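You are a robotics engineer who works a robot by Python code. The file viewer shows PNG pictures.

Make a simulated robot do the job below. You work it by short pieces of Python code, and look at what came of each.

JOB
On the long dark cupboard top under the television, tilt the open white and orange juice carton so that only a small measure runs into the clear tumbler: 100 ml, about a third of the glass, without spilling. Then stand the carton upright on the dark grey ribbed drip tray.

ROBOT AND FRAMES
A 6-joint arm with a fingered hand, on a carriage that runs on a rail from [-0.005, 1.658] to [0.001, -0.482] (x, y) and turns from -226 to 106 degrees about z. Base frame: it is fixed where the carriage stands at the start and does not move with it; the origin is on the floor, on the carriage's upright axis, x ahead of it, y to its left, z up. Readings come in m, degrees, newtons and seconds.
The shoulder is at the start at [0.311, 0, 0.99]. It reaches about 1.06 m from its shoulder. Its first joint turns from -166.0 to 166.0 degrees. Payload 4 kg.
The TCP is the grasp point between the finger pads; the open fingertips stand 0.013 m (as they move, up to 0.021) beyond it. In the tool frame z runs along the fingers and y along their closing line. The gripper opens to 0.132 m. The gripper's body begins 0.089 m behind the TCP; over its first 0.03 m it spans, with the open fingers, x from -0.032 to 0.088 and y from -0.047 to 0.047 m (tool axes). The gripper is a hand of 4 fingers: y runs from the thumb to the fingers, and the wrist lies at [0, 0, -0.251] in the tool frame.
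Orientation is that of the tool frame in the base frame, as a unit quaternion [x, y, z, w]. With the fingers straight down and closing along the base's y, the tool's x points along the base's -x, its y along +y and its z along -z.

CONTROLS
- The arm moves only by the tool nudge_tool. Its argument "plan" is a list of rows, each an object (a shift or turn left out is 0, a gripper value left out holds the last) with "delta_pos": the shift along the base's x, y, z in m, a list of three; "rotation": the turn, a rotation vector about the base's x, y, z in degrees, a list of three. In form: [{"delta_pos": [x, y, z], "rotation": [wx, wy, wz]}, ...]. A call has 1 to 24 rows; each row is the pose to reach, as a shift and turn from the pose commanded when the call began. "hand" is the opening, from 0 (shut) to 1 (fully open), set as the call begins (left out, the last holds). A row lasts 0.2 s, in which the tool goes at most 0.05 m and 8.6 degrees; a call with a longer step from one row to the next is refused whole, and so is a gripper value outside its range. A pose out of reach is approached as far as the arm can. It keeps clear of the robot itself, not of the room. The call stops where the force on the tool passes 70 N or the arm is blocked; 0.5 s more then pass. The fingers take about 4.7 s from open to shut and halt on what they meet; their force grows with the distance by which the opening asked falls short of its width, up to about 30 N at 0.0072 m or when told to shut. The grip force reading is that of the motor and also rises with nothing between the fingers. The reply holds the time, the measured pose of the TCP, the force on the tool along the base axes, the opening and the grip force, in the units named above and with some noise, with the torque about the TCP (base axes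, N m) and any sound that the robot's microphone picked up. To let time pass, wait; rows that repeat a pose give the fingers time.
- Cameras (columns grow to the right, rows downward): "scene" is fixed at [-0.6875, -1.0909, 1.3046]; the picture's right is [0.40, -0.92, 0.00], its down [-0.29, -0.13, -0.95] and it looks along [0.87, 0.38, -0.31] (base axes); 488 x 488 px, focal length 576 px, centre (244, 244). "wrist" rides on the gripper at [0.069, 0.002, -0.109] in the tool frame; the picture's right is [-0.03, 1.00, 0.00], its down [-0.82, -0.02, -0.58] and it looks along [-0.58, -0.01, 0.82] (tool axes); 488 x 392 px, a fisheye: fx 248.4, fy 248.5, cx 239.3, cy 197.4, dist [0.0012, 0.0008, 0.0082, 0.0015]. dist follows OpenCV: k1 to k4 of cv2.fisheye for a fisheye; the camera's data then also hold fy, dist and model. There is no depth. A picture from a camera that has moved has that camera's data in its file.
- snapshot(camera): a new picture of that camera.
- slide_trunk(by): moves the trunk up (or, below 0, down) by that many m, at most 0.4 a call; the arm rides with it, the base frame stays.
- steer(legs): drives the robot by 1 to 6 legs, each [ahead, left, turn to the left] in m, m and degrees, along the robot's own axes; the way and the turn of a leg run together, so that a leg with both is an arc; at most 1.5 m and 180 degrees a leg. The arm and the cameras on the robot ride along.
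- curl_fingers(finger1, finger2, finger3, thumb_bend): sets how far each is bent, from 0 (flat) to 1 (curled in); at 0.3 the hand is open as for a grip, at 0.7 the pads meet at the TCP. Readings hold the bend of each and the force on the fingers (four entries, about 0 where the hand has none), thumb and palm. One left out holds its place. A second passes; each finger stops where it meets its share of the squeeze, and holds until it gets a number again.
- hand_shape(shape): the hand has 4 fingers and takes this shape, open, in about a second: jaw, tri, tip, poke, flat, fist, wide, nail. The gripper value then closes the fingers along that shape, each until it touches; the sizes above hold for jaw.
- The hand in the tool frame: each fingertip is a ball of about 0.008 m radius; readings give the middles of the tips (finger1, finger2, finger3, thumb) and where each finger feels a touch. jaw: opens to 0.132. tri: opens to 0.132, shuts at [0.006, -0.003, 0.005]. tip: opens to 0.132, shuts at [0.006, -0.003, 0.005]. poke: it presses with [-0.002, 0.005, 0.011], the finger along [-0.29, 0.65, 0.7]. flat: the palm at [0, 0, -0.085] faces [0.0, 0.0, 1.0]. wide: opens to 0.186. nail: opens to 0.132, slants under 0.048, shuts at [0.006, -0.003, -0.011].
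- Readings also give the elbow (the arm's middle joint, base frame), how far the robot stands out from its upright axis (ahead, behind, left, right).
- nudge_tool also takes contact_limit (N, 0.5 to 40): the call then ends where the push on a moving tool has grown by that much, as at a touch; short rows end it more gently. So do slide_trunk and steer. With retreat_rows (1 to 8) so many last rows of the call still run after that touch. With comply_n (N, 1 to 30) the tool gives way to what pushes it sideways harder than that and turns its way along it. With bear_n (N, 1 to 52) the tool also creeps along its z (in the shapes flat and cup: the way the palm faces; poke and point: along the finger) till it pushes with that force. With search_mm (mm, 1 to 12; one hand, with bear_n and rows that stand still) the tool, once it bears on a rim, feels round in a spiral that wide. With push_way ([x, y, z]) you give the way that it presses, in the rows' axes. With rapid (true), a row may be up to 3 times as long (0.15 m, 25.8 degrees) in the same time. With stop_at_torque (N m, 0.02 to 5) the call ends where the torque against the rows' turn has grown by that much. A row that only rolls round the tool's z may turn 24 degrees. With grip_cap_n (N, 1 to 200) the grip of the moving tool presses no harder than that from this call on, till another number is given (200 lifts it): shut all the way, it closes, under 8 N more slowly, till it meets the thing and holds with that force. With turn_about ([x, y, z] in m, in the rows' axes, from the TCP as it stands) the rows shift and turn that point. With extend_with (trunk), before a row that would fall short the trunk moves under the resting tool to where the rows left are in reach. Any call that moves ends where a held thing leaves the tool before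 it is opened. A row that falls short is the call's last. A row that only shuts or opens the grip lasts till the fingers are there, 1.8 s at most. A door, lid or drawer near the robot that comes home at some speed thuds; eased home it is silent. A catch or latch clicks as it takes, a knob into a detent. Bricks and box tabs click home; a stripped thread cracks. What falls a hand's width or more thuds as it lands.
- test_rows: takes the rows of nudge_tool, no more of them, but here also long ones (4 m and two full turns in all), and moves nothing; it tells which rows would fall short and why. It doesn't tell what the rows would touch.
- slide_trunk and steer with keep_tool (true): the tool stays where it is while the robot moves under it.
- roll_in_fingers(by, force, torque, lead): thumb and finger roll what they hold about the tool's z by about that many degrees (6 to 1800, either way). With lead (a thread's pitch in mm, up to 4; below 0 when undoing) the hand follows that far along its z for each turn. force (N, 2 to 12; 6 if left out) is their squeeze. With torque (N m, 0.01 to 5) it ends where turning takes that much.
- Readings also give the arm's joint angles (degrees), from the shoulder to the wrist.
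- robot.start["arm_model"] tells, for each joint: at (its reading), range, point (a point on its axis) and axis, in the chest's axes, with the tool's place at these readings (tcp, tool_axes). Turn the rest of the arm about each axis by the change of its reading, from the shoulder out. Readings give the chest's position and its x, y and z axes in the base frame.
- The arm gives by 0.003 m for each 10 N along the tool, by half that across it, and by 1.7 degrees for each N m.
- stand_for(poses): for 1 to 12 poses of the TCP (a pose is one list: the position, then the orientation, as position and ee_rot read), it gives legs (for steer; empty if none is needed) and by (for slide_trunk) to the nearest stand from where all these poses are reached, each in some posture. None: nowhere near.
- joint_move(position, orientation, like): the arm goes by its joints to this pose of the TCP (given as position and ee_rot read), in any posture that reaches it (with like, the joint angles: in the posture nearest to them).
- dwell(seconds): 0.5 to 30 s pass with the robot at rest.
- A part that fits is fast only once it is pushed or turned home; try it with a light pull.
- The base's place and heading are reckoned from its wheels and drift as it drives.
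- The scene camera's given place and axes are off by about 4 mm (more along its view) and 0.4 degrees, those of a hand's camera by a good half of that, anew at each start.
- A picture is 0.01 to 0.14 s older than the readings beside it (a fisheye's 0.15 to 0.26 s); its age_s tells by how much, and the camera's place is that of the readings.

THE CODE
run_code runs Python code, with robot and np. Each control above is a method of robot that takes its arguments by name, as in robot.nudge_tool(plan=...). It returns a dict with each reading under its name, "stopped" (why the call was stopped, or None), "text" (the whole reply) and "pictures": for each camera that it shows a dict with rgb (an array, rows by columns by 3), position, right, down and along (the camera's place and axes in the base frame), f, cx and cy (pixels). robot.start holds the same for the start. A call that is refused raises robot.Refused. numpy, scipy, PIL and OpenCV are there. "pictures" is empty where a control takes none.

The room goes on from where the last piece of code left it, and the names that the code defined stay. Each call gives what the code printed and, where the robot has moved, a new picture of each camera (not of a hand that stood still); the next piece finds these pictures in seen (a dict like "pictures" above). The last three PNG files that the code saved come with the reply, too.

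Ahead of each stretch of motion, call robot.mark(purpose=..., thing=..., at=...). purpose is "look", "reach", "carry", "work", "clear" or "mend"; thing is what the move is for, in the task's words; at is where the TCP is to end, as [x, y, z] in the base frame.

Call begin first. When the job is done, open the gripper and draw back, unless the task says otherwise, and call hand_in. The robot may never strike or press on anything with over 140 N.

Request:
begin()

```text
The code runs in /workdir/runs/start0.
t: 0.0
position: [0.0757, -0.3657, 0.9506]
ee_rot: [0.0, 1.0, 0.0, 0.0]
wrist_force: [-0.3, 0.6, 0.0]
wrist_torque: [0.02, 0.03, -0.03]
finger_gap: 0.132
finger_force: 0.1
shape: jaw
bend: [0.3, 0.3, 0.3, 0.3]
finger forces: [0.0, 0.1, 0.1, 0.0, 0.0, 0.0]
fingertips: [[0.0179, 0.0741, 0.005], [-0.0178, 0.0743, 0.0052], [-0.0177, -0.074, 0.0051], [0.0172, -0.0737, 0.0047]]
joint angles: [122.7, 10.1, 0.0, 117.7, 0.0, 52.2, 147.3]
elbow: [0.2469, -0.0956, 1.4003]
trunk travel left (down, up): [-0.304, 0.324]
robot x, y, heading: [-0.0003, 0.0008, -0.1]
stands out: [0.416, 0.3, 1.888, 0.713]
chest position: [0.3107, 0.0013, 0.9893]
chest axes: [[1.0, 0.0, 0.0], [0.0, 1.0, 0.0], [0.0, 0.0, 1.0]]
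at 0 s; pictures: scene, wrist
```

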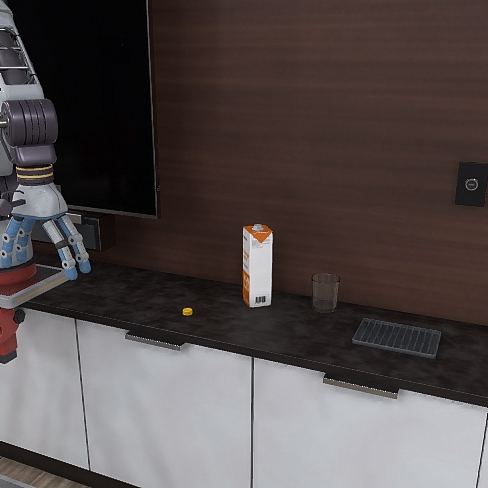

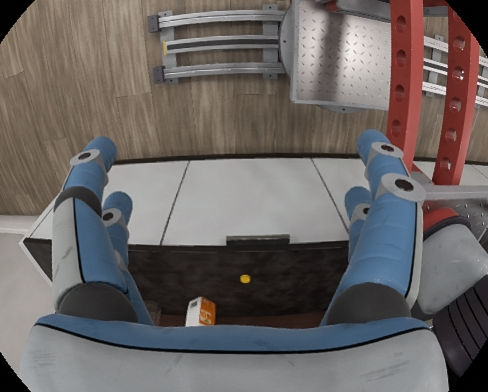

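```python
import numpy as np, cv2, json
from PIL import Image
s=robot.start
print(s.keys())
print(s['arm_model'])
for k,v in s['pictures'].items():
    print(k,{a:(b if a!='rgb' else b.shape) for a,b in v.items()})
print(s['text'])
def crop(img,x0,y0,x1,y1,sc,name):
    im=Image.fromarray(img[y0:y1,x0:x1].astype(np.uint8)).resize(((x1-x0)*sc,(y1-y0)*sc),Image.BICUBIC); im.save(name)
ims=[robot.snapshot(camera='scene') for i in range(8)]
print(ims[0]['text'])
avg=np.mean([i['pictures']['scene']['rgb'].astype(float) for i in ims],axis=0)
scene0=avg
crop(avg,225,210,355,325,8,'a.png')
crop(avg,335,295,455,375,8,'b.png')
crop(s['pictures']['wrist']['rgb'],0,0,488,392,2,'c.png')
```

```text
dict_keys(['stopped', 'text', 't', 'position', 'ee_rot', 'wrist_force', 'wrist_torque', 'finger_gap', 'finger_force', 'shape', 'bend', 'finger forces', 'fingertips', 'joint angles', 'elbow', 'trunk travel left (down, up)', 'robot x, y, heading', 'stands out', 'chest position', 'chest axes', 'pictures', 'arm_model'])
{'at': [122.69, 10.11, 0.0, 117.7, 0.0, 52.19, 147.31], 'range': [[-164.0, 164.0], [-84.0, 118.0], [0.0, 0.0], [2.0, 147.0], [-164.0, 164.0], [-115.0, 115.0], [-172.0, 172.0]], 'point': [[0.0, 0.0, -0.1625], [0.0, 0.0, 0.0], [-0.0121, -0.0188, 0.1252], [-0.0615, -0.0958, 0.4104], [-0.1261, -0.1965, 0.3683], [-0.2352, -0.3665, 0.2115], [-0.2352, -0.3665, 0.1415]], 'axis': [[0.0, 0.0, -1.0], [0.8416, -0.5401, 0.0], [0.0, 0.0, 0.0], [0.8416, -0.5401, 0.0], [-0.4267, -0.6649, -0.613], [0.8416, -0.5401, 0.0], [-0.0001, 0.0, -1.0]], 'slides': [False, False, False, False, False, False, False], 'tcp': [-0.2352, -0.3665, -0.0398], 'tool_axes': [[-1.0, 0.0, 0.0001], [0.0, 1.0, 0.0], [-0.0001, 0.0, -1.0]]}
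scene {'position': array([-0.6875, -1.0909,  1.3046]), 'right': array([ 0.4031, -0.9152,  0.    ]), 'down': array([-0.2853, -0.1257, -0.9502]), 'along': array([ 0.8696,  0.383 , -0.3118]), 'f': 576.5, 'cx': 244.0, 'cy': 244.0, 'age_s': 0.036, 'rgb': (488, 488, 3)}
wrist {'position': array([ 0.0085, -0.3636,  1.0574]), 'right': array([2.630e-02, 9.997e-01, 3.000e-04]), 'down': array([ 0.8165, -0.0217,  0.5769]), 'along': array([ 0.5766, -0.015 , -0.8169]), 'f': 248.4, 'cx': 239.3, 'cy': 197.4, 'fy': 248.5, 'dist': array([0.0012, 0.0008, 0.0082, 0.0015]), 'model': 'fisheye', 'age_s': 0.171, 'rgb': (392, 488, 3)}
t: 0.0
position: [0.0757, -0.3657, 0.9506]
ee_rot: [0.0, 1.0, 0.0, 0.0]
wrist_force: [-0.3, 0.6, 0.0]
wrist_torque: [0.02, 0.03, -0.03]
finger_gap: 0.132
finger_force: 0.1
shape: jaw
bend: [0.3, 0.3, 0.3, 0.3]
finger forces: [0.0, 0.1, 0.1, 0.0, 0.0, 0.0]
fingertips: [[0.0179, 0.0741, 0.005], [-0.0178, 0.0743, 0.0052], [-0.0177, -0.074, 0.0051], [0.0172, -0.0737, 0.0047]]
joint angles: [122.7, 10.1, 0.0, 117.7, 0.0, 52.2, 147.3]
elbow: [0.2469, -0.0956, 1.4003]
trunk travel left (down, up): [-0.304, 0.324]
robot x, y, heading: [-0.0003, 0.0008, -0.1]
stands out: [0.416, 0.3, 1.888, 0.713]
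chest position: [0.3107, 0.0013, 0.9893]
chest axes: [[1.0, 0.0, 0.0], [0.0, 1.0, 0.0], [0.0, 0.0, 1.0]]
taken
at 0 s; pictures: a.png, b.png, c.png
```

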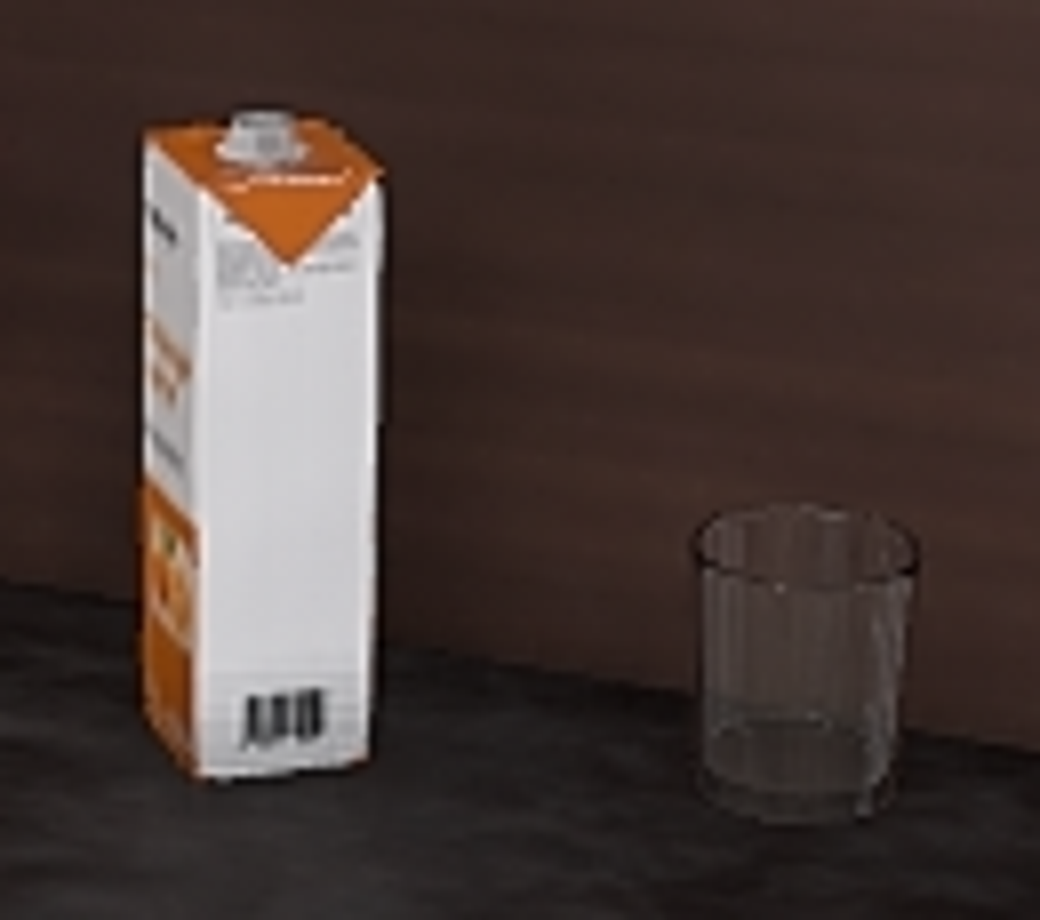

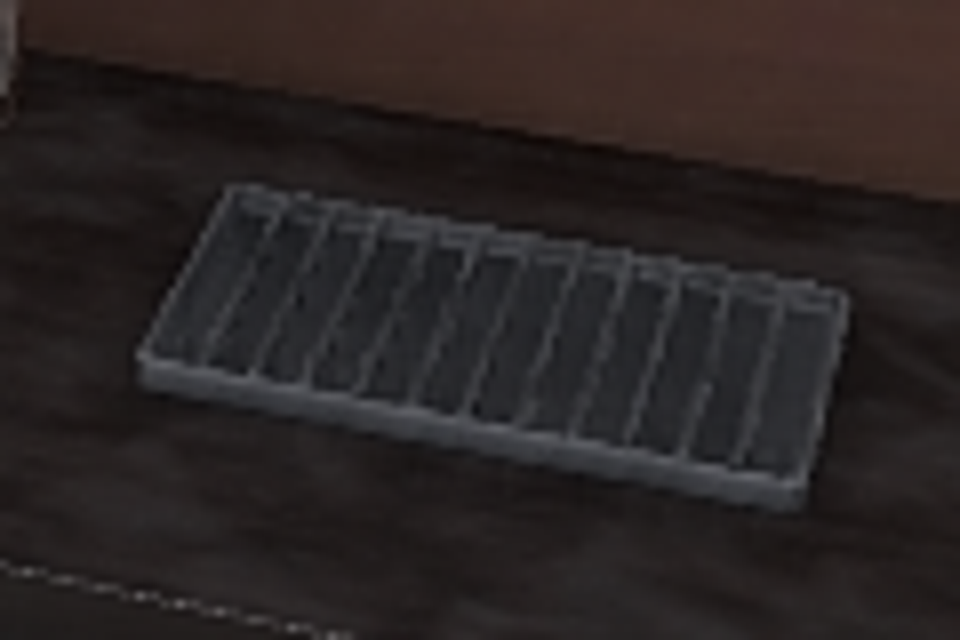

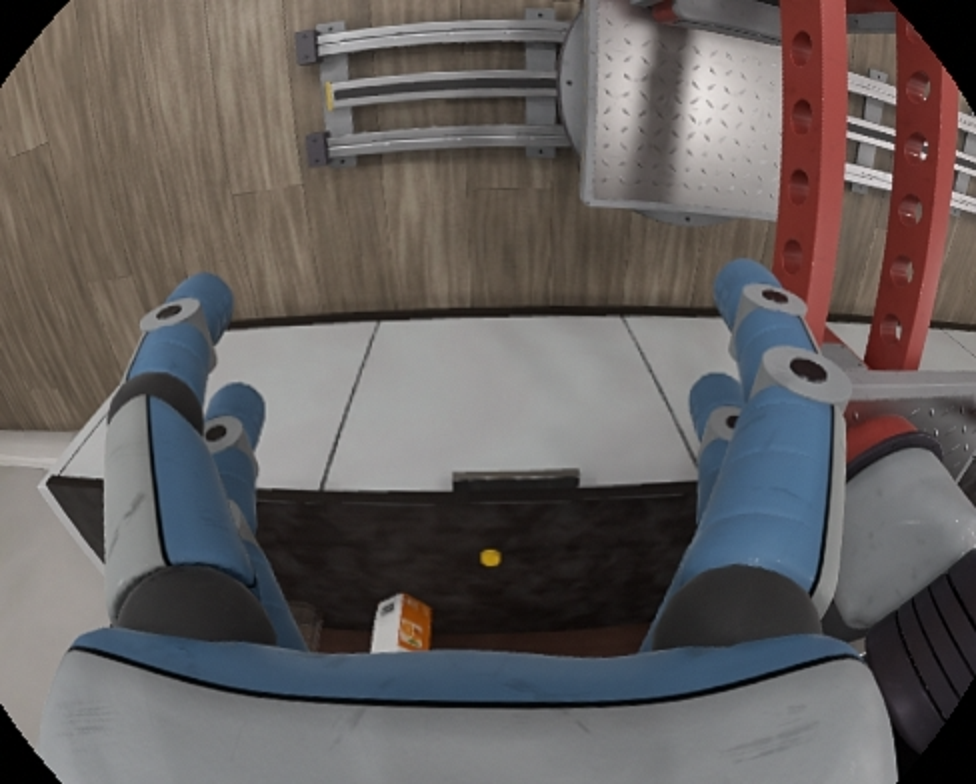

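```python
from scipy.spatial.transform import Rotation as Rot
from scipy.optimize import least_squares
def ray(c,u,v):
    if c.get('model')=='fisheye':
        x=(u-c['cx'])/c['f']; y=(v-c['cy'])/c['fy']; td=np.hypot(x,y); k=c['dist']; t=td
        for i in range(30):
            t=t-(t*(1+k[0]*t**2+k[1]*t**4+k[2]*t**6+k[3]*t**8)-td)/(1+3*k[0]*t**2+5*k[1]*t**4+7*k[2]*t**6+9*k[3]*t**8)
        d=np.array([np.sin(t)*x/td,np.sin(t)*y/td,np.cos(t)])
    else:
        d=np.array([(u-c['cx'])/c['f'],(v-c['cy'])/c['f'],1])
    w=d[0]*c['right']+d[1]*c['down']+d[2]*c['along']
    return np.array(c['position']),w/np.linalg.norm(w)
def proj(c,P):
    P=np.atleast_2d(P)-c['position']; x=P@c['right']; y=P@c['down']; z=P@c['along']
    if c.get('model')=='fisheye':
        r=np.hypot(x,y); t=np.arctan2(r,z); k=c['dist']; td=t*(1+k[0]*t**2+k[1]*t**4+k[2]*t**6+k[3]*t**8)
        return np.c_[c['cx']+c['f']*td*x/r,c['cy']+c['fy']*td*y/r]
    return np.c_[c['cx']+c['f']*x/z,c['cy']+c['f']*y/z]
def tri(*rs):
    A=np.zeros((3,3));b=np.zeros(3)
    for o,d in rs:
        M=np.eye(3)-np.outer(d,d);A+=M;b+=M@o
    p=np.linalg.solve(A,b)
    return p,[np.linalg.norm(np.cross(p-o,d)) for o,d in rs]
def onz(c,u,v,z):
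    o,d=ray(c,u,v); return o+d*(z-o[2])/d[2]
np.set_printoptions(precision=4,suppress=True)
SC=s['pictures']['scene']; W0=s['pictures']['wrist']
def avgshot(cam,n=6):
    r=[robot.snapshot(camera=cam)['pictures'][cam] for i in range(n)]
    c=dict(r[-1]); c['rgb']=np.mean([a['rgb'].astype(float) for a in r],axis=0)
    for k in ['position','right','down','along']:
        c[k]=np.mean([a[k] for a in r],axis=0)
    return c
W0=avgshot('wrist')
print(tri(ray(SC,187.5,311.5),ray(W0,245,278.7)))
print(tri(ray(SC,249.6,307.2),ray(W0,201,297)))
crop(W0['rgb'],140,225,310,335,6,'a.png')
crop(np.clip((scene0/255)**0.6*255,0,255),90,200,488,420,3,'b.png')
crop(np.clip((scene0/255)**0.6*255,0,255),0,0,488,488,2,'c.png')
```

```text
(array([ 0.5855, -0.3615,  0.633 ]), [np.float64(0.004088513493367933), np.float64(0.004088513493367752)])
(array([ 0.691 , -0.503 ,  0.6291]), [np.float64(0.004852537644101882), np.float64(0.004852537644101983)])
at 0 s; pictures: a.png, b.png, c.png
```

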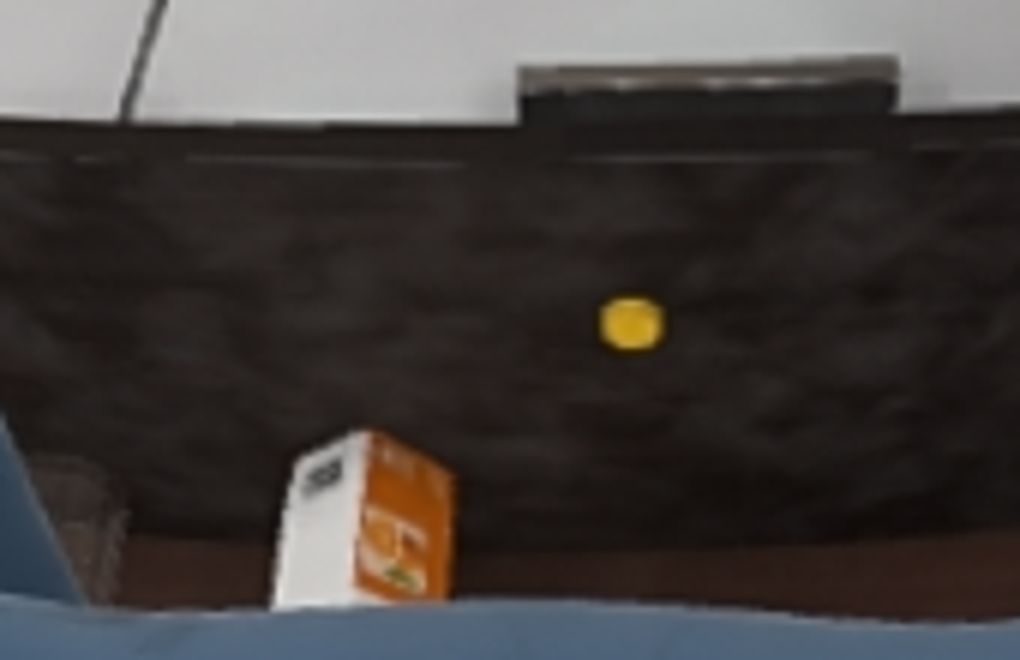

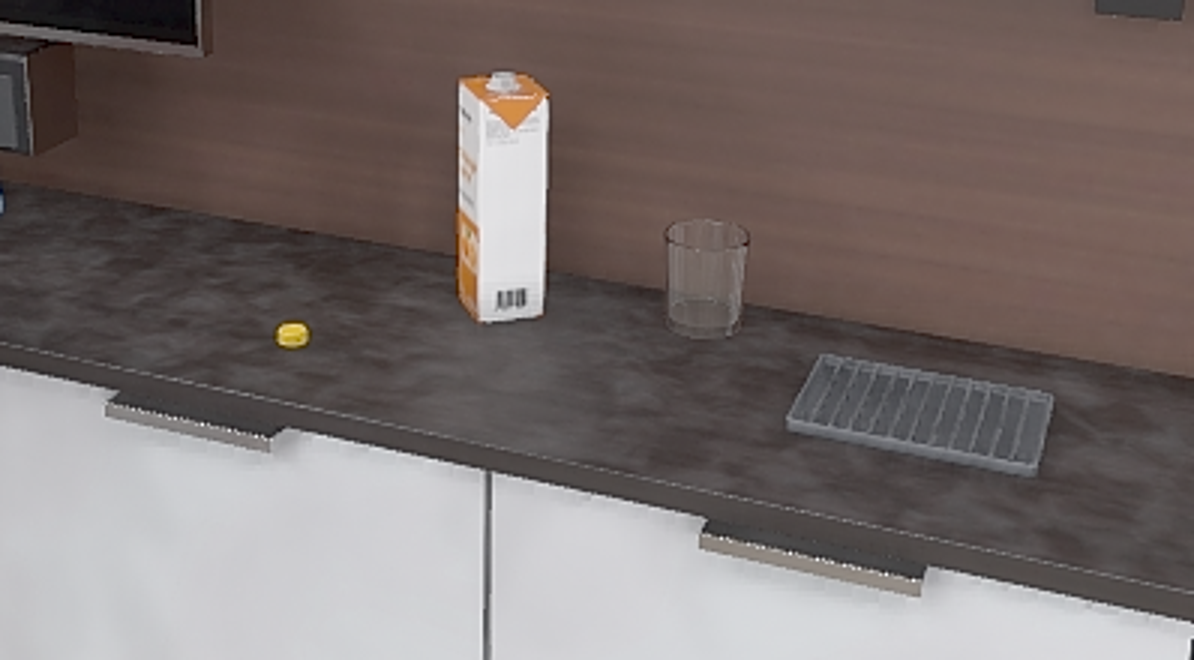

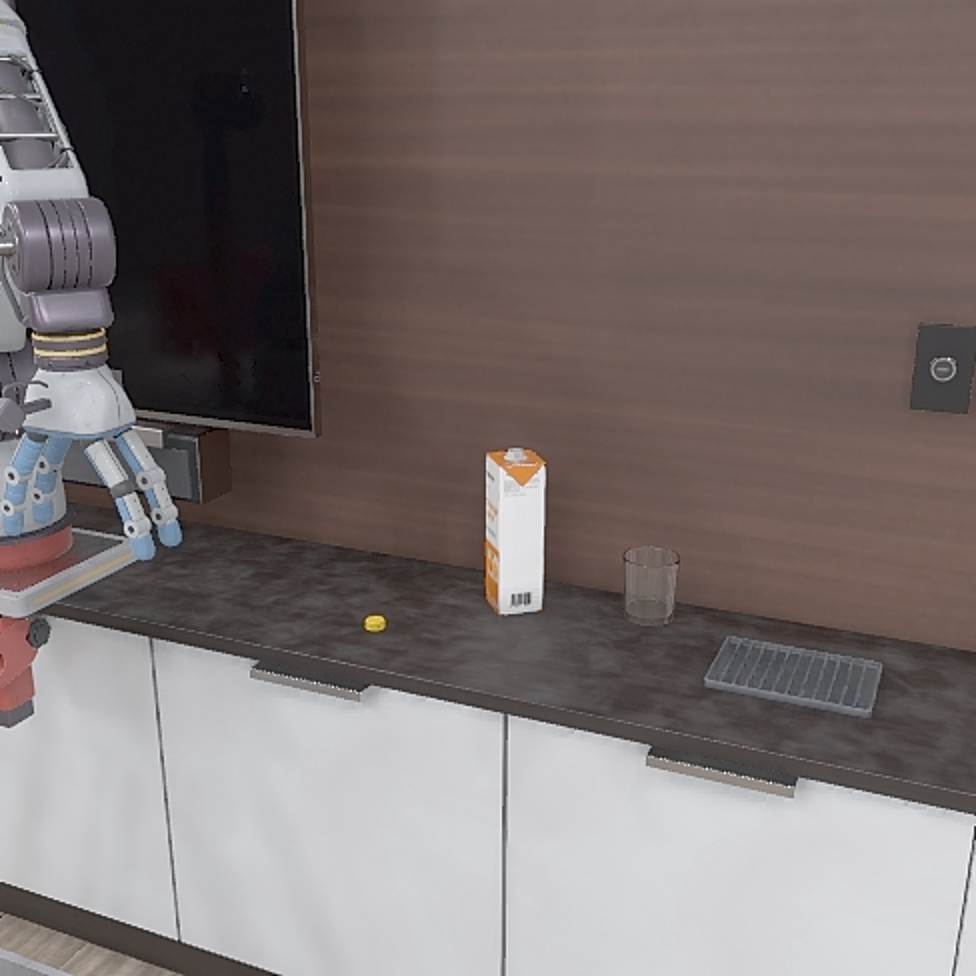

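```python
Z=0.628
A=lambda x,y:(225+x/8,210+y/8)
B=lambda x,y:(335+x/8,295+y/8)
Wc=lambda x,y:(140+x/6,225+y/6)
print('carton foot')
for p in [(143,722),(197,779),(368,764)]: print(onz(SC,*A(*p),Z))
for p in [(455,478),(366,428),(296,458)]: print('w',onz(W0,*Wc(*p),Z))
def above(c,u,v,xy):
    o,d=ray(c,u,v); t=((np.array(xy[:2])-o[:2])@d[:2])/(d[:2]@d[:2]); return o+t*d
for p,q in zip([(143,722),(197,779),(368,764)],[(143,131),(200,187),(384,172)]): print('top',above(SC,*A(*q),onz(SC,*A(*p),Z)))
print('glass')
for p in [(700,785),(897,785),(798,826),(798,785)]: print(onz(SC,*A(*p),Z))
g=onz(SC,*A(798,785),Z)
for p in [(692,548),(920,548),(806,548)]: print(above(SC,*A(*p),g))
print('tray')
for p in [(140,385),(803,512)]: print(onz(SC,*B(*p),Z))
for p in [(140,355),(805,482),(848,288),(230,183)]: print(onz(SC,*B(*p),Z+.011))
print('wall')
for p in [(100/3+90,200/3+200),(900/3+90,328/3+200),(1194/3+90,376/3+200)]: print(onz(SC,*p,Z))
print('edge')
for p in [(0/3+90,343/3+200),(600/3+90,467/3+200),(1194/3+90,591/3+200)]: print(onz(SC,*p,Z))
for p in [(100,157),(400,165),(800,157)]: print('w',onz(W0,*Wc(*p),Z))
for p in [(200,542),(600,547),(900,535)]: print('w',onz(W0,*Wc(*p),Z))
print(tri(ray(SC,90+106/3,200+412/3),ray(W0,*Wc(898,57))))
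print(tri(ray(SC,90+270/3,200+450/3),ray(W0,*Wc(519,67))))
print(tri(ray(SC,90+488/3,200+470/3),ray(W0,*Wc(124,121))))
```

```text
carton foot
[ 0.7191 -0.4678  0.628 ]
[ 0.6814 -0.5053  0.628 ]
[ 0.7176 -0.5559  0.628 ]
w [ 0.7505 -0.462   0.628 ]
w [ 0.6977 -0.5049  0.628 ]
w [ 0.7326 -0.5499  0.628 ]
top [ 0.7192 -0.4679  0.8514]
top [ 0.6815 -0.5056  0.8463]
top [ 0.7184 -0.5579  0.8477]
glass
[ 0.748  -0.6691  0.628 ]
[ 0.7759 -0.7324  0.628 ]
[ 0.7291 -0.7101  0.628 ]
[ 0.7619 -0.7006  0.628 ]
[ 0.7504 -0.6621  0.7154]
[ 0.7707 -0.7372  0.72  ]
[ 0.7616 -0.6995  0.7173]
tray
[ 0.5889 -0.8216  0.628 ]
[ 0.5899 -1.0179  0.628 ]
[ 0.5873 -0.8213  0.639 ]
[ 0.5875 -1.0176  0.639 ]
[ 0.7225 -1.0159  0.639 ]
[ 0.7199 -0.8195  0.639 ]
wall
[0.8124 0.0129 0.628 ]
[ 0.8276 -0.87    0.628 ]
[ 0.83   -1.1244  0.628 ]
edge
[ 0.4627 -0.1226  0.628 ]
[ 0.4676 -0.7012  0.628 ]
[ 0.4696 -1.1361  0.628 ]
w [ 0.4809 -0.5961  0.628 ]
w [ 0.483  -0.4601  0.628 ]
w [ 0.4825 -0.2887  0.628 ]
w [ 0.8453 -0.6327  0.628 ]
w [ 0.8366 -0.3828  0.628 ]
w [ 0.838  -0.2002  0.628 ]
(array([ 0.4603, -0.2404,  0.5865]), [np.float64(0.0038016473927427468), np.float64(0.003801647392742883)])
(array([ 0.4611, -0.4076,  0.5853]), [np.float64(0.0038903791636819103), np.float64(0.003890379163681747)])
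(array([ 0.493 , -0.5958,  0.5908]), [np.float64(0.0022655953021733055), np.float64(0.0022655953021733675)])
at 0 s; pictures: none, as the robot has not moved
```

```python
AM=s['arm_model']; q0=np.array(AM['at']); PT=np.array(AM['point']); AX=np.array(AM['axis']); RG=np.array(AM['range'])
T0p=np.array(AM['tcp']); T0R=np.array(AM['tool_axes']).T
idx=[0,1,3,4,5,6]
def fk(q,chest):
    R=np.eye(3);t=np.zeros(3);pts=[]
    for i in idx:
        pts.append(R@PT[i]+t+chest)
        Ri=Rot.from_rotvec(AX[i]/np.linalg.norm(AX[i])*np.radians(q[i]-q0[i])).as_matrix()
        ti=PT[i]-Ri@PT[i]
        t=R@ti+t;R=R@Ri
    return R@T0p+t+chest,R@T0R,pts
def ik(p,R,qi,chest):
    def f(x):
        q=np.zeros(7);q[idx]=x
        pp,RR,_=fk(q,chest)
        return np.r_[(pp-p),0.3*Rot.from_matrix(RR@R.T).as_rotvec()]
    r=least_squares(f,np.array(qi,float)[idx],method='lm')
    q=np.zeros(7);q[idx]=r.x
    return q,np.linalg.norm(r.fun)
def side(yaw,pitch=0):
    # x up, z along the heading, pitched down
    R0=np.array([[0,0,1],[0,-1,0],[1,0,0]],float).T
    return Rot.from_euler('z',yaw,degrees=True).as_matrix()@Rot.from_euler('y',pitch,degrees=True).as_matrix()@R0
chest=np.array(s['chest position'])
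np.set_printoptions(precision=3,suppress=True,linewidth=150)
for pitch in [0,15]:
  for ch in [chest,chest+[0,0,.15],chest+[0,-.2,0.1]]:
    print('pitch',pitch,'chest',ch)
    a=np.array([np.cos(np.radians(-52)),np.sin(np.radians(-52)),0])
    C=np.array([.74,-.51,.735])
    q=np.array([52,40,0,120,0,-60,90.])
    for nm,p,R in [('view',C-.15*a+[0,0,.14],side(-52,pitch)),('pre',C-.09*a,side(-52,pitch)),('grasp',C,side(-52,pitch)),('mid',C+[0,-.04,.04],side(-25,pitch)),('up',np.array([.76,-.57,.77]),side(0,pitch))]+[('tilt%d'%t,np.array([.77,-.58,.76]),Rot.from_euler('x',t,degrees=True).as_matrix()@side(0,pitch)) for t in (30,60,90,100,50,0)]+[('tray',np.array([.665,-.92,.75]),side(-52,pitch))]:
        q,e=ik(p,R,q,ch); print(' ',nm,q[idx].round(0),round(e,4),fk(q,ch)[2][2])
```

```text
pitch 0 chest [0.311 0.001 0.989]
  view [  47.   48.  150.    5. -107.   92.] 0.0 [ 0.543 -0.247  1.246]
  pre [  48.   69.  130.    4. -109.   91.] 0.0 [ 0.586 -0.303  1.104]
  grasp [ 49.  68. 117.   3. -95.  90.] 0.0 [ 0.579 -0.305  1.113]
  mid [ 66.  64. 109. -41. -84.  95.] 0.0 [ 0.475 -0.361  1.142]
  up [ 71.  70.  85. -72. -82. 113.] 0.0 [ 0.446 -0.388  1.096]
  tilt30 [ 70.  72.  82. -72. -81. 145.] 0.0 [ 0.451 -0.39   1.08 ]
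  tilt60 [ 70.  72.  82. -72. -81. 175.] 0.0 [ 0.451 -0.39   1.08 ]
  tilt90 [ 70.  72.  82. -72. -81. 205.] 0.0 [ 0.451 -0.39   1.08 ]
  tilt100 [ 70.  72.  82. -72. -81. 215.] 0.0 [ 0.451 -0.39   1.08 ]
  tilt50 [ 70.  72.  82. -72. -81. 165.] 0.0 [ 0.451 -0.39   1.08 ]
  tilt0 [ 70.  72.  82. -72. -81. 115.] 0.0 [ 0.451 -0.39   1.08 ]
  tray [ 75.  91.  35. -35. -42. 118.] 0.0 [ 0.423 -0.406  0.939]
pitch 0 chest [0.311 0.001 1.139]
  view [  47.   73.  136.    6. -119.   93.] 0.0 [ 0.596 -0.304  1.222]
  pre [  48.   90.  111.    4. -111.   92.] 0.0 [ 0.595 -0.313  1.1  ]
  grasp [ 49.  88.  99.   3. -97.  90.] 0.0 [ 0.591 -0.318  1.113]
  mid [ 66.  83.  93. -41. -87.  92.] 0.0 [ 0.486 -0.387  1.148]
  up [ 71.  90.  68. -72. -83. 111.] 0.0 [ 0.45  -0.4    1.102]
  tilt30 [ 70.  92.  63. -72. -82. 144.] 0.0 [ 0.453 -0.396  1.084]
  tilt60 [ 70.  92.  63. -72. -82. 174.] 0.0 [ 0.453 -0.396  1.084]
  tilt90 [ 70.  92.  63. -72. -82. 204.] 0.0 [ 0.453 -0.396  1.084]
  tilt100 [ 70.  92.  63. -72. -82. 214.] 0.0 [ 0.453 -0.396  1.084]
  tilt50 [ 70.  92.  63. -72. -82. 164.] 0.0 [ 0.453 -0.396  1.084]
  tilt0 [ 70.  92.  63. -72. -82. 114.] 0.0 [ 0.453 -0.396  1.084]
  tray [ 74. 111.  11. -36. -36. 120.] 0.0375 [ 0.415 -0.364  0.947]
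pitch 0 chest [ 0.311 -0.199  1.089]
  view [  -2.   74.  151.   62. -115.  128.] 0.0 [ 0.729 -0.188  1.171]
  pre [  11.   89.  129.   48. -118.  117.] 0.0 [ 0.727 -0.279  1.055]
  grasp [  22.   84.  122.   32. -112.  104.] 0.0 [ 0.704 -0.361  1.091]
  mid [  51.   78.  124.  -27. -110.   80.] 0.0 [ 0.579 -0.525  1.138]
  up [ 62.  77. 110. -62. -93.  84.] 0.0 [ 0.509 -0.571  1.148]
  tilt30 [ 61.  78. 106. -61. -92. 116.] 0.0 [ 0.513 -0.57   1.138]
  tilt60 [ 61.  78. 106. -61. -92. 146.] 0.0 [ 0.513 -0.57   1.138]
  tilt90 [ 61.  78. 106. -61. -92. 176.] 0.0 [ 0.513 -0.57   1.138]
  tilt100 [ 61.  78. 106. -61. -92. 186.] 0.0 [ 0.513 -0.57   1.138]
  tilt50 [ 61.  78. 106. -61. -92. 136.] 0.0 [ 0.513 -0.57   1.138]
  tilt0 [ 61.  78. 106. -61. -92.  86.] 0.0 [ 0.513 -0.57   1.138]
  tray [ 69.  83.  83. -18. -76.  94.] 0.0 [ 0.462 -0.596  1.104]
pitch 15 chest [0.311 0.001 0.989]
  view [ 47.  34. 151.   5. -80.  90.] 0.0 [ 0.495 -0.197  1.318]
  pre [ 48.  59. 135.   4. -88.  91.] 0.0 [ 0.567 -0.283  1.175]
  grasp [ 49.  59. 121.   3. -75.  90.] 0.0 [ 0.563 -0.287  1.176]
  mid [ 65.  55. 112. -43. -65.  99.] 0.0 [ 0.468 -0.335  1.197]
  up [ 70.  63.  89. -80. -67. 119.] 0.0 [ 0.445 -0.37   1.148]
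  tilt30 [ 71.  69.  78. -87. -73. 155.] 0.0 [ 0.447 -0.385  1.107]
  tilt60 [ 71.  73.  70. -90. -81. 188.] 0.0 [ 0.445 -0.394  1.071]
  tilt90 [ 71.  78.  65. -87. -88. 217.] 0.0 [ 0.445 -0.4    1.036]
  tilt100 [ 71.  80.  64. -85. -90. 226.] 0.0 [ 0.446 -0.401  1.027]
  tilt50 [ 71.  72.  73. -90. -78. 177.] 0.0 [ 0.445 -0.391  1.084]
  tilt0 [ 70.  65.  86. -80. -67. 120.] 0.0 [ 0.451 -0.374  1.133]
  tray [ 74.  84.  41. -51. -28. 132.] 0.0 [ 0.426 -0.409  0.995]
pitch 15 chest [0.311 0.001 1.139]
  view [ 47.  63. 142.   5. -99.  92.] 0.0 [ 0.579 -0.288  1.299]
  pre [ 48.  81. 119.   4. -95.  91.] 0.0 [ 0.595 -0.314  1.167]
  grasp [ 49.  79. 107.   3. -81.  90.] 0.0 [ 0.59  -0.318  1.178]
  mid [ 65.  75. 100. -41. -71.  94.] 0.0 [ 0.488 -0.379  1.211]
  up [ 70.  81.  76. -77. -69. 113.] 0.0 [ 0.455 -0.398  1.166]
  tilt30 [ 71.  87.  62. -87. -73. 152.] 0.0 [ 0.452 -0.4    1.12 ]
  tilt60 [ 71.  93.  51. -90. -81. 187.] 0.0 [ 0.446 -0.397  1.074]
  tilt90 [ 71. 100.  40. -87. -88. 220.] 0.0 [ 0.441 -0.387  1.023]
  tilt100 [ 71. 103.  37. -85. -89. 230.] 0.0 [ 0.44  -0.383  1.008]
  tilt50 [ 71.  91.  55. -89. -78. 176.] 0.0 [ 0.448 -0.399  1.091]
  tilt0 [ 70.  83.  72. -78. -68. 115.] 0.0 [ 0.459 -0.398  1.149]
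  tray [ 74. 108.  11. -59. -24. 141.] 0.0196 [ 0.419 -0.375  0.972]
pitch 15 chest [ 0.311 -0.199  1.089]
  view [   1.   61.  157.   50. -100.  120.] 0.0 [ 0.701 -0.203  1.259]
  pre [  12.   80.  137.   39. -104.  113.] 0.0 [ 0.725 -0.29   1.124]
  grasp [ 23.  75. 129.  28. -96. 101.] 0.0 [ 0.697 -0.364  1.16 ]
  mid [ 50.  68. 131. -24. -92.  82.] 0.0 [ 0.574 -0.511  1.209]
  up [ 61.  68. 116. -60. -77.  87.] 0.0 [ 0.509 -0.555  1.213]
  tilt30 [ 62.  71. 107. -70. -76. 123.] 0.0 [ 0.503 -0.565  1.191]
  tilt60 [ 64.  74. 101. -77. -82. 155.] 0.0 [ 0.497 -0.574  1.164]
  tilt90 [ 64.  79.  96. -79. -89. 185.] 0.0 [ 0.496 -0.58   1.131]
  tilt100 [ 64.  80.  95. -79. -92. 194.] 0.0 [ 0.496 -0.581  1.12 ]
  tilt50 [ 63.  73. 103. -76. -79. 145.] 0.0 [ 0.498 -0.572  1.174]
  tilt0 [ 60.  69. 113. -60. -76.  88.] 0.0 [ 0.514 -0.556  1.202]
  tray [ 69.  75.  88. -19. -59.  96.] 0.0 [ 0.462 -0.59   1.163]
at 0 s; pictures: none, as the robot has not moved
```

```python
SCa=avgshot('scene',24); scene0=SCa['rgb']
im=scene0[218:250,238:278].astype(np.uint8)
Image.fromarray(im).resize((40*24,32*24),Image.NEAREST).save('a.png')
Image.fromarray(im).resize((40*24,32*24),Image.LANCZOS).save('b.png')
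im=np.clip((scene0[266:320,304:348]-20)*2.6,0,255).astype(np.uint8)
Image.fromarray(im).resize((44*18,54*18),Image.LANCZOS).save('c.png')
```

```text
at 0 s; pictures: a.png, b.png, c.png
```

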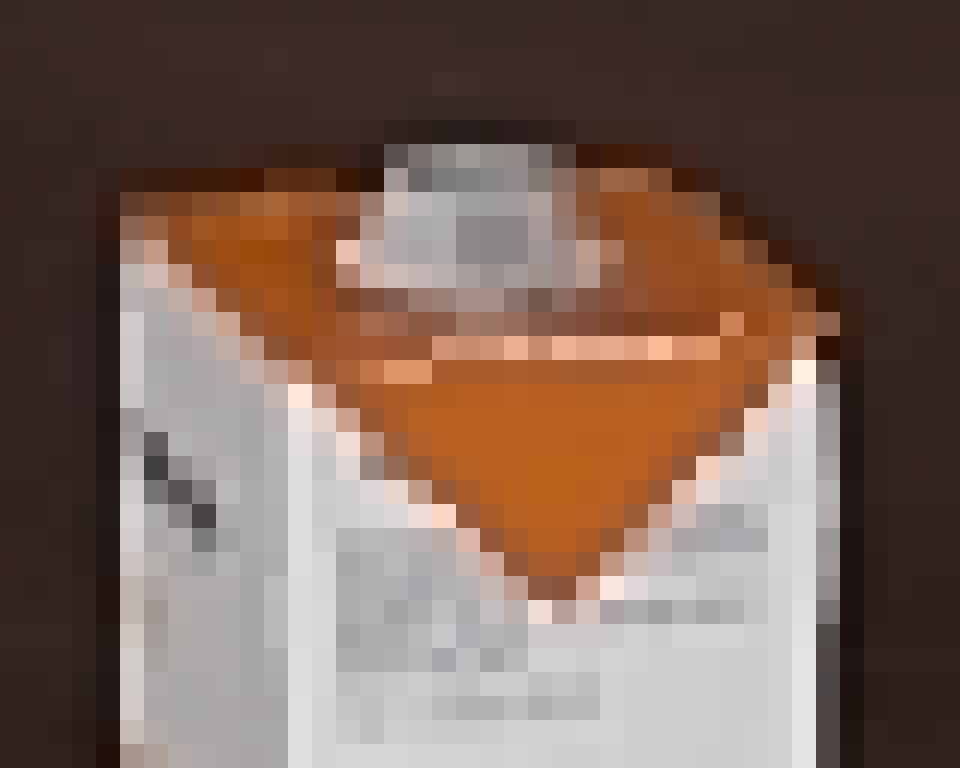

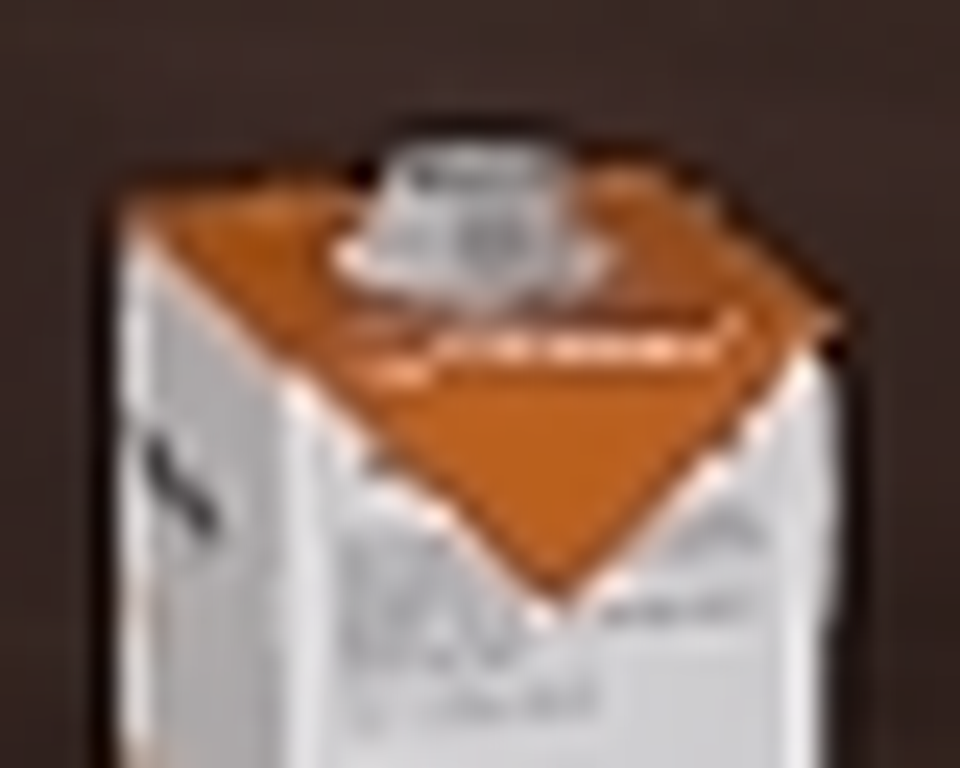

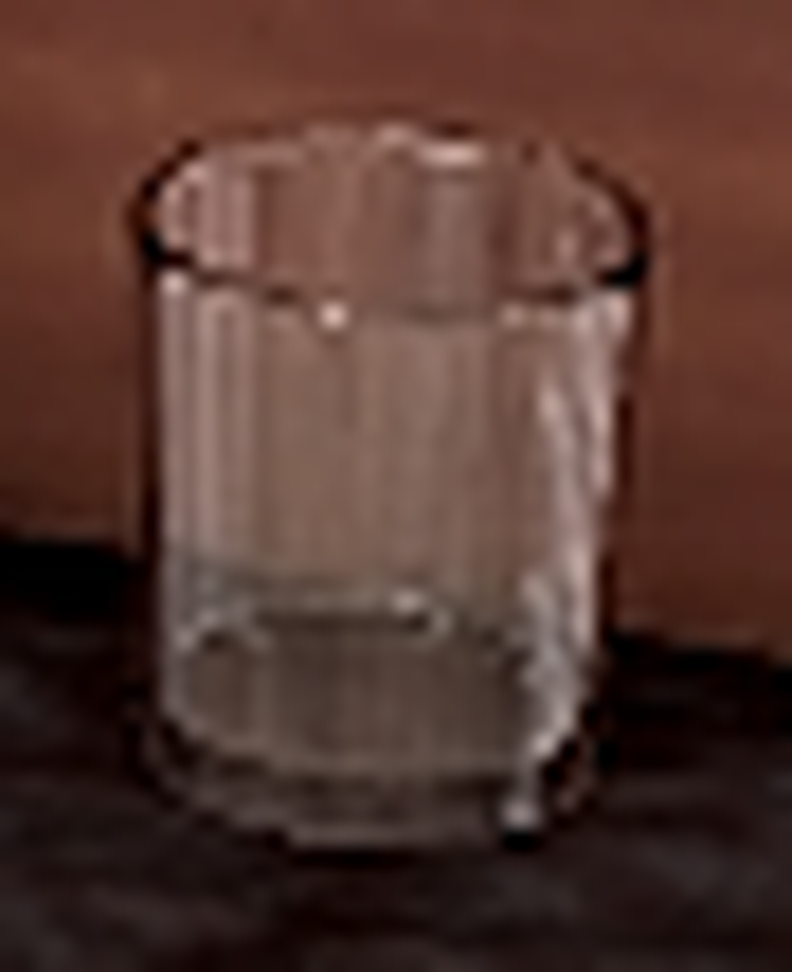

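```python
# analytic IK
L1=np.linalg.norm(PT[3]); fv=PT[5]-PT[3]; L2=np.linalg.norm(fv)
a1_0=np.degrees(np.arctan2(np.hypot(*PT[3][:2]),PT[3][2])); a2_0=np.degrees(np.arctan2(np.hypot(*fv[:2]),fv[2]))
ax_0=np.degrees(np.arctan2(np.hypot(*AX[4][:2]),AX[4][2]))
def wrap(a): return (a+180)%360-180
def aik(p,R,ch,flip,hd=0):
    Rh=Rot.from_euler('z',-hd,degrees=True).as_matrix()
    R=Rh@R; w=Rh@(p-ch)-0.2513*R[:,2]
    az=np.arctan2(w[1],w[0]); d=np.linalg.norm(w)
    if d>L1+L2: return None,None
    g=np.degrees(np.arctan2(np.hypot(*w[:2]),w[2]))
    a1=g-np.degrees(np.arccos((L1**2+d*d-L2**2)/(2*L1*d))); e=180-np.degrees(np.arccos((L1**2+L2**2-d*d)/(2*L1*L2)))
    q2=q0[1]+a1-a1_0; q3=q0[3]+e-(a2_0-a1_0)
    fa=np.radians(ax_0+(a1+e-a2_0)); rad=np.array([np.cos(az),np.sin(az),0]); n=np.array([-np.sin(az),np.cos(az),0])
    f=rad*np.sin(fa)+np.array([0,0,np.cos(fa)])
    z=R[:,2]; q5=np.degrees(np.arccos(np.clip(f@z,-1,1)))*flip
    m=np.cross(f,z)*flip; m/=np.linalg.norm(m)
    q4=np.degrees(np.arctan2(np.cross(n,m)@f,n@m))
    x90=np.cross(z,m)
    q6=wrap(90+np.degrees(np.arctan2(np.cross(x90,R[:,0])@z,x90@R[:,0])))
    el=ch+Rh.T@(L1*(rad*np.sin(np.radians(a1))+np.array([0,0,np.cos(np.radians(a1))])))
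    return np.array([-np.degrees(az),q2,0,q3,q4,q5,q6]),el
print(aik(np.array(s['position']),Rot.from_quat(s['ee_rot']).as_matrix(),chest,1))
def hv(h): return np.array([np.cos(np.radians(h)),np.sin(np.radians(h)),0])
def tiltR(h,pitch,t): return Rot.from_rotvec(hv(h)*np.radians(t)).as_matrix()@side(h,pitch)
def margin(q): return min(np.min(q[idx]-RG[idx,0]),np.min(RG[idx,1]-q[idx]))
res=[]
for gh,flip,th in [(-52,-1,0),(38,1,0)]:
  for pitch in [0,10,20]:
    poses=[(C-.10*hv(gh)+[0,0,.04],side(gh,pitch)),(C,side(gh,pitch)),(np.array([.76,-.57,.77]),side(3,pitch)),(np.array([.76,-.57,.76]),tiltR(3,pitch,60)),(np.array([.76,-.56,.78]),tiltR(3,pitch,100)),(np.array([.665,-.92,.75]),side(th,pitch)),(np.array([.565,-.92,.78]),side(th,pitch))]
    for cy in np.arange(0,-.481,-.04):
      for dz in [-.1,0,.1,.2,.3]:
        ch=chest+[0,cy,dz]; qs=[aik(p,R,ch,flip) for p,R in poses]
        if any(q[0] is None for q in qs): continue
        res.append((gh,pitch,round(cy,2),dz,round(min(margin(q[0]) for q in qs),1),round(max(q[1][0] for q in qs),2)))
for gh in (-52,38):
    for r in sorted([r for r in res if r[0]==gh],key=lambda r:-r[4])[:8]: print(np.array(r))
    print('no trunk')
    for r in sorted([r for r in res if r[0]==gh and r[3]==0],key=lambda r:-r[4])[:20]: print(np.array(r))
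```

```text
(array([122.633,  10.066,   0.   , 117.563,   0.   ,  52.372, 147.367]), array([ 0.249, -0.094,  1.4  ]))
[-52.    20.    -0.48   0.2    7.7    0.69]
[-52.    10.    -0.44   0.2    6.6    0.7 ]
[-52.    10.    -0.44   0.1    6.2    0.7 ]
[-52.    20.    -0.44   0.1    5.2    0.7 ]
[-52.    10.    -0.4    0.1    4.7    0.72]
[-52.    20.    -0.44   0.2    4.7    0.71]
[-52.    10.    -0.4    0.2    4.3    0.71]
[-52.    10.    -0.48   0.3    4.1    0.67]
no trunk
[-52.    0.   -0.4   0.    1.8   0.7]
[-52.    10.    -0.4    0.     1.1    0.69]
[-52.     0.    -0.44   0.    -0.     0.68]
[-52.    10.    -0.44   0.    -0.5    0.67]
[-52.     0.    -0.36   0.    -0.6    0.72]
[-52.     0.    -0.2    0.    -1.4    0.72]
[-52.    20.    -0.4    0.    -2.6    0.67]
[-52.    20.    -0.44   0.    -2.7    0.66]
[-52.    10.    -0.36   0.    -2.9    0.71]
[-52.    10.    -0.48   0.    -3.1    0.66]
[-52.    10.    -0.16   0.    -3.4    0.68]
[-52.     0.    -0.24   0.    -3.7    0.72]
[-52.     0.    -0.32   0.    -4.     0.73]
[-52.    10.    -0.28   0.    -4.6    0.71]
[-52.   10.   -0.2   0.   -4.7   0.7]
[-52.    10.    -0.24   0.    -5.1    0.7 ]
[-52.    20.    -0.48   0.    -5.5    0.64]
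[-52.    20.    -0.16   0.    -5.7    0.64]
[-52.     0.    -0.48   0.    -6.2    0.68]
[-52.    20.    -0.32   0.    -6.3    0.69]
[38.   10.   -0.16  0.   25.1   0.48]
[38.   10.   -0.2   0.   24.3   0.49]
[38.  10.  -0.2  0.1 22.5  0.5]
[38.   10.   -0.16 -0.1  22.3   0.47]
[38.   20.   -0.16 -0.1  22.2   0.46]
[38.   20.   -0.2   0.   22.1   0.49]
[38.   10.   -0.24  0.1  22.    0.52]
[38.   20.   -0.16  0.   22.    0.48]
no trunk
[38.   10.   -0.16  0.   25.1   0.48]
[38.   10.   -0.2   0.   24.3   0.49]
[38.   20.   -0.2   0.   22.1   0.49]
[38.   20.   -0.16  0.   22.    0.48]
[38.    0.   -0.24  0.   21.1   0.51]
[38.   10.   -0.24  0.   20.9   0.5 ]
[38.   20.   -0.24  0.   19.2   0.5 ]
[38.    0.   -0.2   0.   18.9   0.49]
[38.    0.   -0.28  0.   16.9   0.53]
[38.   10.   -0.28  0.   15.7   0.52]
[38.   20.   -0.28  0.   13.9   0.51]
[38.    0.   -0.32  0.   12.3   0.55]
[38.   10.   -0.32  0.   10.9   0.54]
[38.   20.   -0.32  0.    9.    0.53]
[38.    0.   -0.36  0.    8.2   0.58]
[38.   10.   -0.36  0.    6.6   0.56]
[38.    0.   -0.4   0.    4.6   0.61]
[38.   20.   -0.36  0.    4.6   0.55]
[38.   10.   -0.4   0.    2.8   0.59]
[38.   20.   -0.4   0.    0.6   0.58]
at 0 s; pictures: none, as the robot has not moved
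```

```python
ch=chest+[0,-.18,0]
V2=C-.19*hv(38)+[0,0,.11]
qv,_=aik(V2,side(38,15),ch,1);print(V2,qv)
for u in np.linspace(0,1,13):
    q=q0+(qv-q0)*u; p,R,pts=fk(q,ch)
    print(round(u,2),p,'wrist',pts[4],'elb',pts[2],'head',np.degrees(np.arctan2(R[1,2],R[0,2])).round(),'pitch',np.degrees(np.arcsin(-R[2,2])).round(),'x',R[:,0])
for h,pt,p in [(-10,35,[.45,-.72,.92]),(0,30,[.48,-.70,.90]),(10,25,[.52,-.68,.88]),(38,10,C-.09*hv(38)),(38,10,C)]:
    print(aik(np.array(p),side(h,pt),ch,1))
```

```text
[ 0.59  -0.627  0.845] [ 81.597  54.204   0.     93.09   57.2    92.292 -61.951]
0.0 [ 0.075 -0.545  0.95 ] wrist [ 0.075 -0.545  1.201] elb [ 0.249 -0.274  1.4  ] head 180.0 pitch 90.0 x [-1.  0.  0.]
0.08 [ 0.113 -0.566  0.934] wrist [ 0.088 -0.576  1.184] elb [ 0.242 -0.301  1.392] head 22.0 pitch 84.0 x [-0.946 -0.307 -0.109]
0.17 [ 0.154 -0.585  0.92 ] wrist [ 0.104 -0.606  1.165] elb [ 0.239 -0.328  1.382] head 23.0 pitch 77.0 x [-0.787 -0.58  -0.212]
0.25 [ 0.196 -0.601  0.907] wrist [ 0.122 -0.635  1.145] elb [ 0.238 -0.355  1.37 ] head 25.0 pitch 71.0 x [-0.542 -0.792 -0.282]
0.33 [ 0.24  -0.614  0.896] wrist [ 0.144 -0.662  1.123] elb [ 0.241 -0.381  1.357] head 27.0 pitch 65.0 x [-0.242 -0.924 -0.297]
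0.42 [ 0.285 -0.625  0.886] wrist [ 0.169 -0.687  1.101] elb [ 0.247 -0.407  1.343] head 28.0 pitch 58.0 x [ 0.073 -0.967 -0.243]
0.5 [ 0.33  -0.633  0.878] wrist [ 0.197 -0.709  1.077] elb [ 0.256 -0.432  1.327] head 30.0 pitch 52.0 x [ 0.36  -0.926 -0.116]
0.58 [ 0.376 -0.638  0.871] wrist [ 0.226 -0.729  1.051] elb [ 0.268 -0.456  1.31 ] head 31.0 pitch 46.0 x [ 0.581 -0.811  0.071]
0.67 [ 0.421 -0.64   0.865] wrist [ 0.258 -0.746  1.025] elb [ 0.283 -0.478  1.291] head 33.0 pitch 40.0 x [ 0.707 -0.642  0.296]
0.75 [ 0.465 -0.64   0.859] wrist [ 0.292 -0.759  0.997] elb [ 0.3   -0.498  1.271] head 34.0 pitch 33.0 x [ 0.724 -0.441  0.531]
0.83 [ 0.508 -0.638  0.854] wrist [ 0.327 -0.768  0.969] elb [ 0.32  -0.515  1.25 ] head 36.0 pitch 27.0 x [ 0.632 -0.23   0.74 ]
0.92 [ 0.55  -0.634  0.85 ] wrist [ 0.363 -0.774  0.94 ] elb [ 0.341 -0.53   1.228] head 37.0 pitch 21.0 x [ 0.449 -0.026  0.893]
1.0 [ 0.59  -0.627  0.845] wrist [ 0.399 -0.776  0.91 ] elb [ 0.364 -0.542  1.205] head 38.0 pitch 15.0 x [0.204 0.159 0.966]
(array([ 97.151,  30.045,   0.   , 112.059,  68.626,  61.47 , -45.71 ]), array([ 0.28 , -0.424,  1.336]))
(array([ 95.297,  35.219,   0.   , 110.218,  67.937,  68.507, -52.618]), array([ 0.285, -0.455,  1.313]))
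(array([ 91.588,  40.863,   0.   , 107.109,  66.912,  74.827, -57.431]), array([ 0.302, -0.486,  1.284]))
(array([ 73.141,  66.459,   0.   ,  94.827,  66.882,  87.106, -72.563]), array([ 0.428, -0.566,  1.122]))
(array([ 64.155,  65.099,   0.   ,  99.906,  75.709,  83.45 , -75.249]), array([ 0.486, -0.54 ,  1.132]))
at 0 s; pictures: none, as the robot has not moved
```

```python
def brief(r):
    print({k:r[k] for k in ['stopped','t','position','ee_rot','wrist_force','wrist_torque','finger_gap','finger_force','joint angles','robot x, y, heading','chest position']})
cmd_p=np.array(s['position']); cmd_R=Rot.from_quat(s['ee_rot']).as_matrix()
def rows_for(poses):
    return [{'delta_pos':(p-cmd_p).tolist(),'rotation':np.degrees(Rot.from_matrix(R@cmd_R.T).as_rotvec()).tolist()} for p,R in poses]
def go(poses,**kw):
    global cmd_p,cmd_R,last
    r=robot.nudge_tool(plan=rows_for(poses),**kw); last=r
    if r['stopped']:
        cmd_p=np.array(r['position']); cmd_R=Rot.from_quat(r['ee_rot']).as_matrix()
    else:
        cmd_p,cmd_R=np.array(poses[-1][0]),np.array(poses[-1][1])
    return r
robot.mark(purpose='reach',thing='juice carton',at=C.tolist())
r=robot.steer(legs=[[0,-0.18,0]]); print(r['text'])
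cmd_p=np.array(r['position']); cmd_R=Rot.from_quat(r['ee_rot']).as_matrix()
ch=np.array(r['chest position'])
W1=avgshot('wrist')
V2=C-.19*hv(38)+[0,0,.12]
qv,_=aik(V2,side(38,20),ch,1); qs=np.array(r['joint angles'])
N=32
def ease(n,a=3,b=3):
    v=np.minimum(1,np.minimum((np.arange(n)+1)/(a+1),(n-np.arange(n))/(b+1))); return np.cumsum(v)/v.sum()
us=np.r_[0.72*ease(24,2,1),0.72+0.28*ease(11,1,2)]
path=[fk(qs+(qv-qs)*u,ch)[:2] for u in us]
print(max(np.degrees(Rot.from_matrix(a[1]@b[1].T).magnitude()) for a,b in zip(path[1:],path[:-1])))
print(robot.test_rows(plan=rows_for(path[:24]))['text'])
```

```text
t: 1.6
position: [0.0774, -0.5443, 0.9503]
ee_rot: [0.0, 1.0, 0.0, 0.0]
wrist_force: [-0.5, 0.1, 0.1]
wrist_torque: [-0.01, 0.0, 0.01]
finger_gap: 0.132
finger_force: 0.0
shape: jaw
bend: [0.3, 0.3, 0.3, 0.3]
finger forces: [0.0, 0.0, 0.0, 0.1, 0.0, 0.0]
fingertips: [[0.0179, 0.0741, 0.005], [-0.0178, 0.0743, 0.0052], [-0.0177, -0.074, 0.0051], [0.0172, -0.0737, 0.0047]]
joint angles: [122.7, 10.1, 0.0, 117.7, 0.0, 52.2, 147.3]
elbow: [0.2474, -0.2734, 1.3987]
trunk travel left (down, up): [-0.304, 0.324]
robot x, y, heading: [-0.0008, -0.1757, -0.1]
stands out: [0.416, 0.3, 2.065, 0.536]
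chest position: [0.312, -0.1757, 0.9897]
chest axes: [[1.0, 0.0, 0.0], [0.0, 1.0, 0.0], [0.0, 0.0, 1.0]]
7.298832203734476
every row is in reach
fingertips at the last pose, as now bent (base frame): [[0.452, -0.703, 0.826], [0.425, -0.685, 0.81], [0.445, -0.574, 0.905], [0.472, -0.592, 0.921]]
at 2 s; pictures: scene, wrist
```

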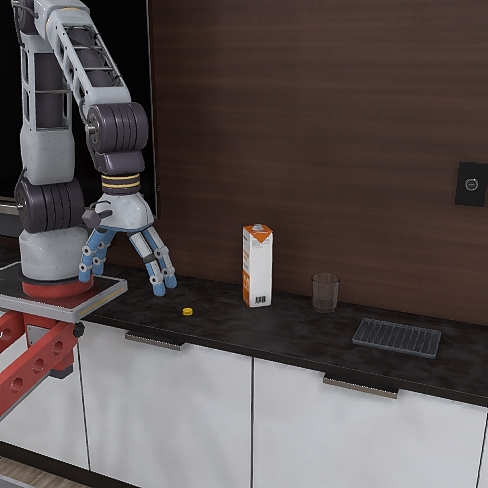

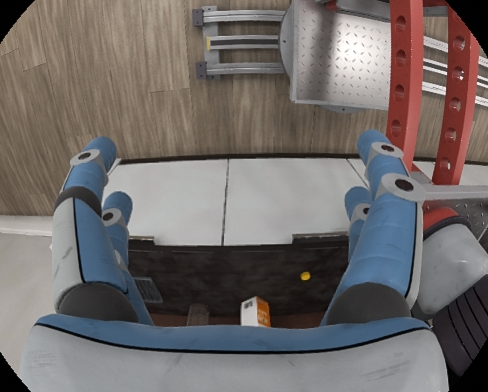

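```python
r=go(path[:24]); brief(r)
W2=avgshot('wrist')
crop(W2['rgb'],0,0,488,392,2,'a.png')
if not r['stopped']:
    r=go(path[24:]); brief(r)
    W3=avgshot('wrist'); S3=avgshot('scene')
    crop(W3['rgb'],0,0,488,392,2,'b.png')
```

```text
{'stopped': None, 't': 6.8, 'position': [0.4447, -0.6399, 0.8671], 'ee_rot': [0.886, -0.181, 0.304, -0.299], 'wrist_force': [-0.2, -0.2, -0.8], 'wrist_torque': [-0.01, -0.01, -0.01], 'finger_gap': 0.132, 'finger_force': 0.0, 'joint angles': [93.0, 39.2, 0.0, 101.4, 39.7, 78.2, -2.3], 'robot x, y, heading': [0.0028, -0.1793, -0.2], 'chest position': [0.312, -0.1775, 0.99]}
{'stopped': None, 't': 9.4, 'position': [0.5893, -0.6269, 0.8557], 'ee_rot': [0.774, 0.266, 0.543, -0.185], 'wrist_force': [-0.1, 1.3, 0.8], 'wrist_torque': [-0.02, 0.02, -0.02], 'finger_gap': 0.132, 'finger_force': 0.1, 'joint angles': [81.4, 50.7, 0.0, 94.5, 55.2, 88.8, -60.2], 'robot x, y, heading': [0.0028, -0.1793, -0.2], 'chest position': [0.312, -0.1775, 0.99]}
at 9 s; pictures: scene, wrist, a.png, b.png
```

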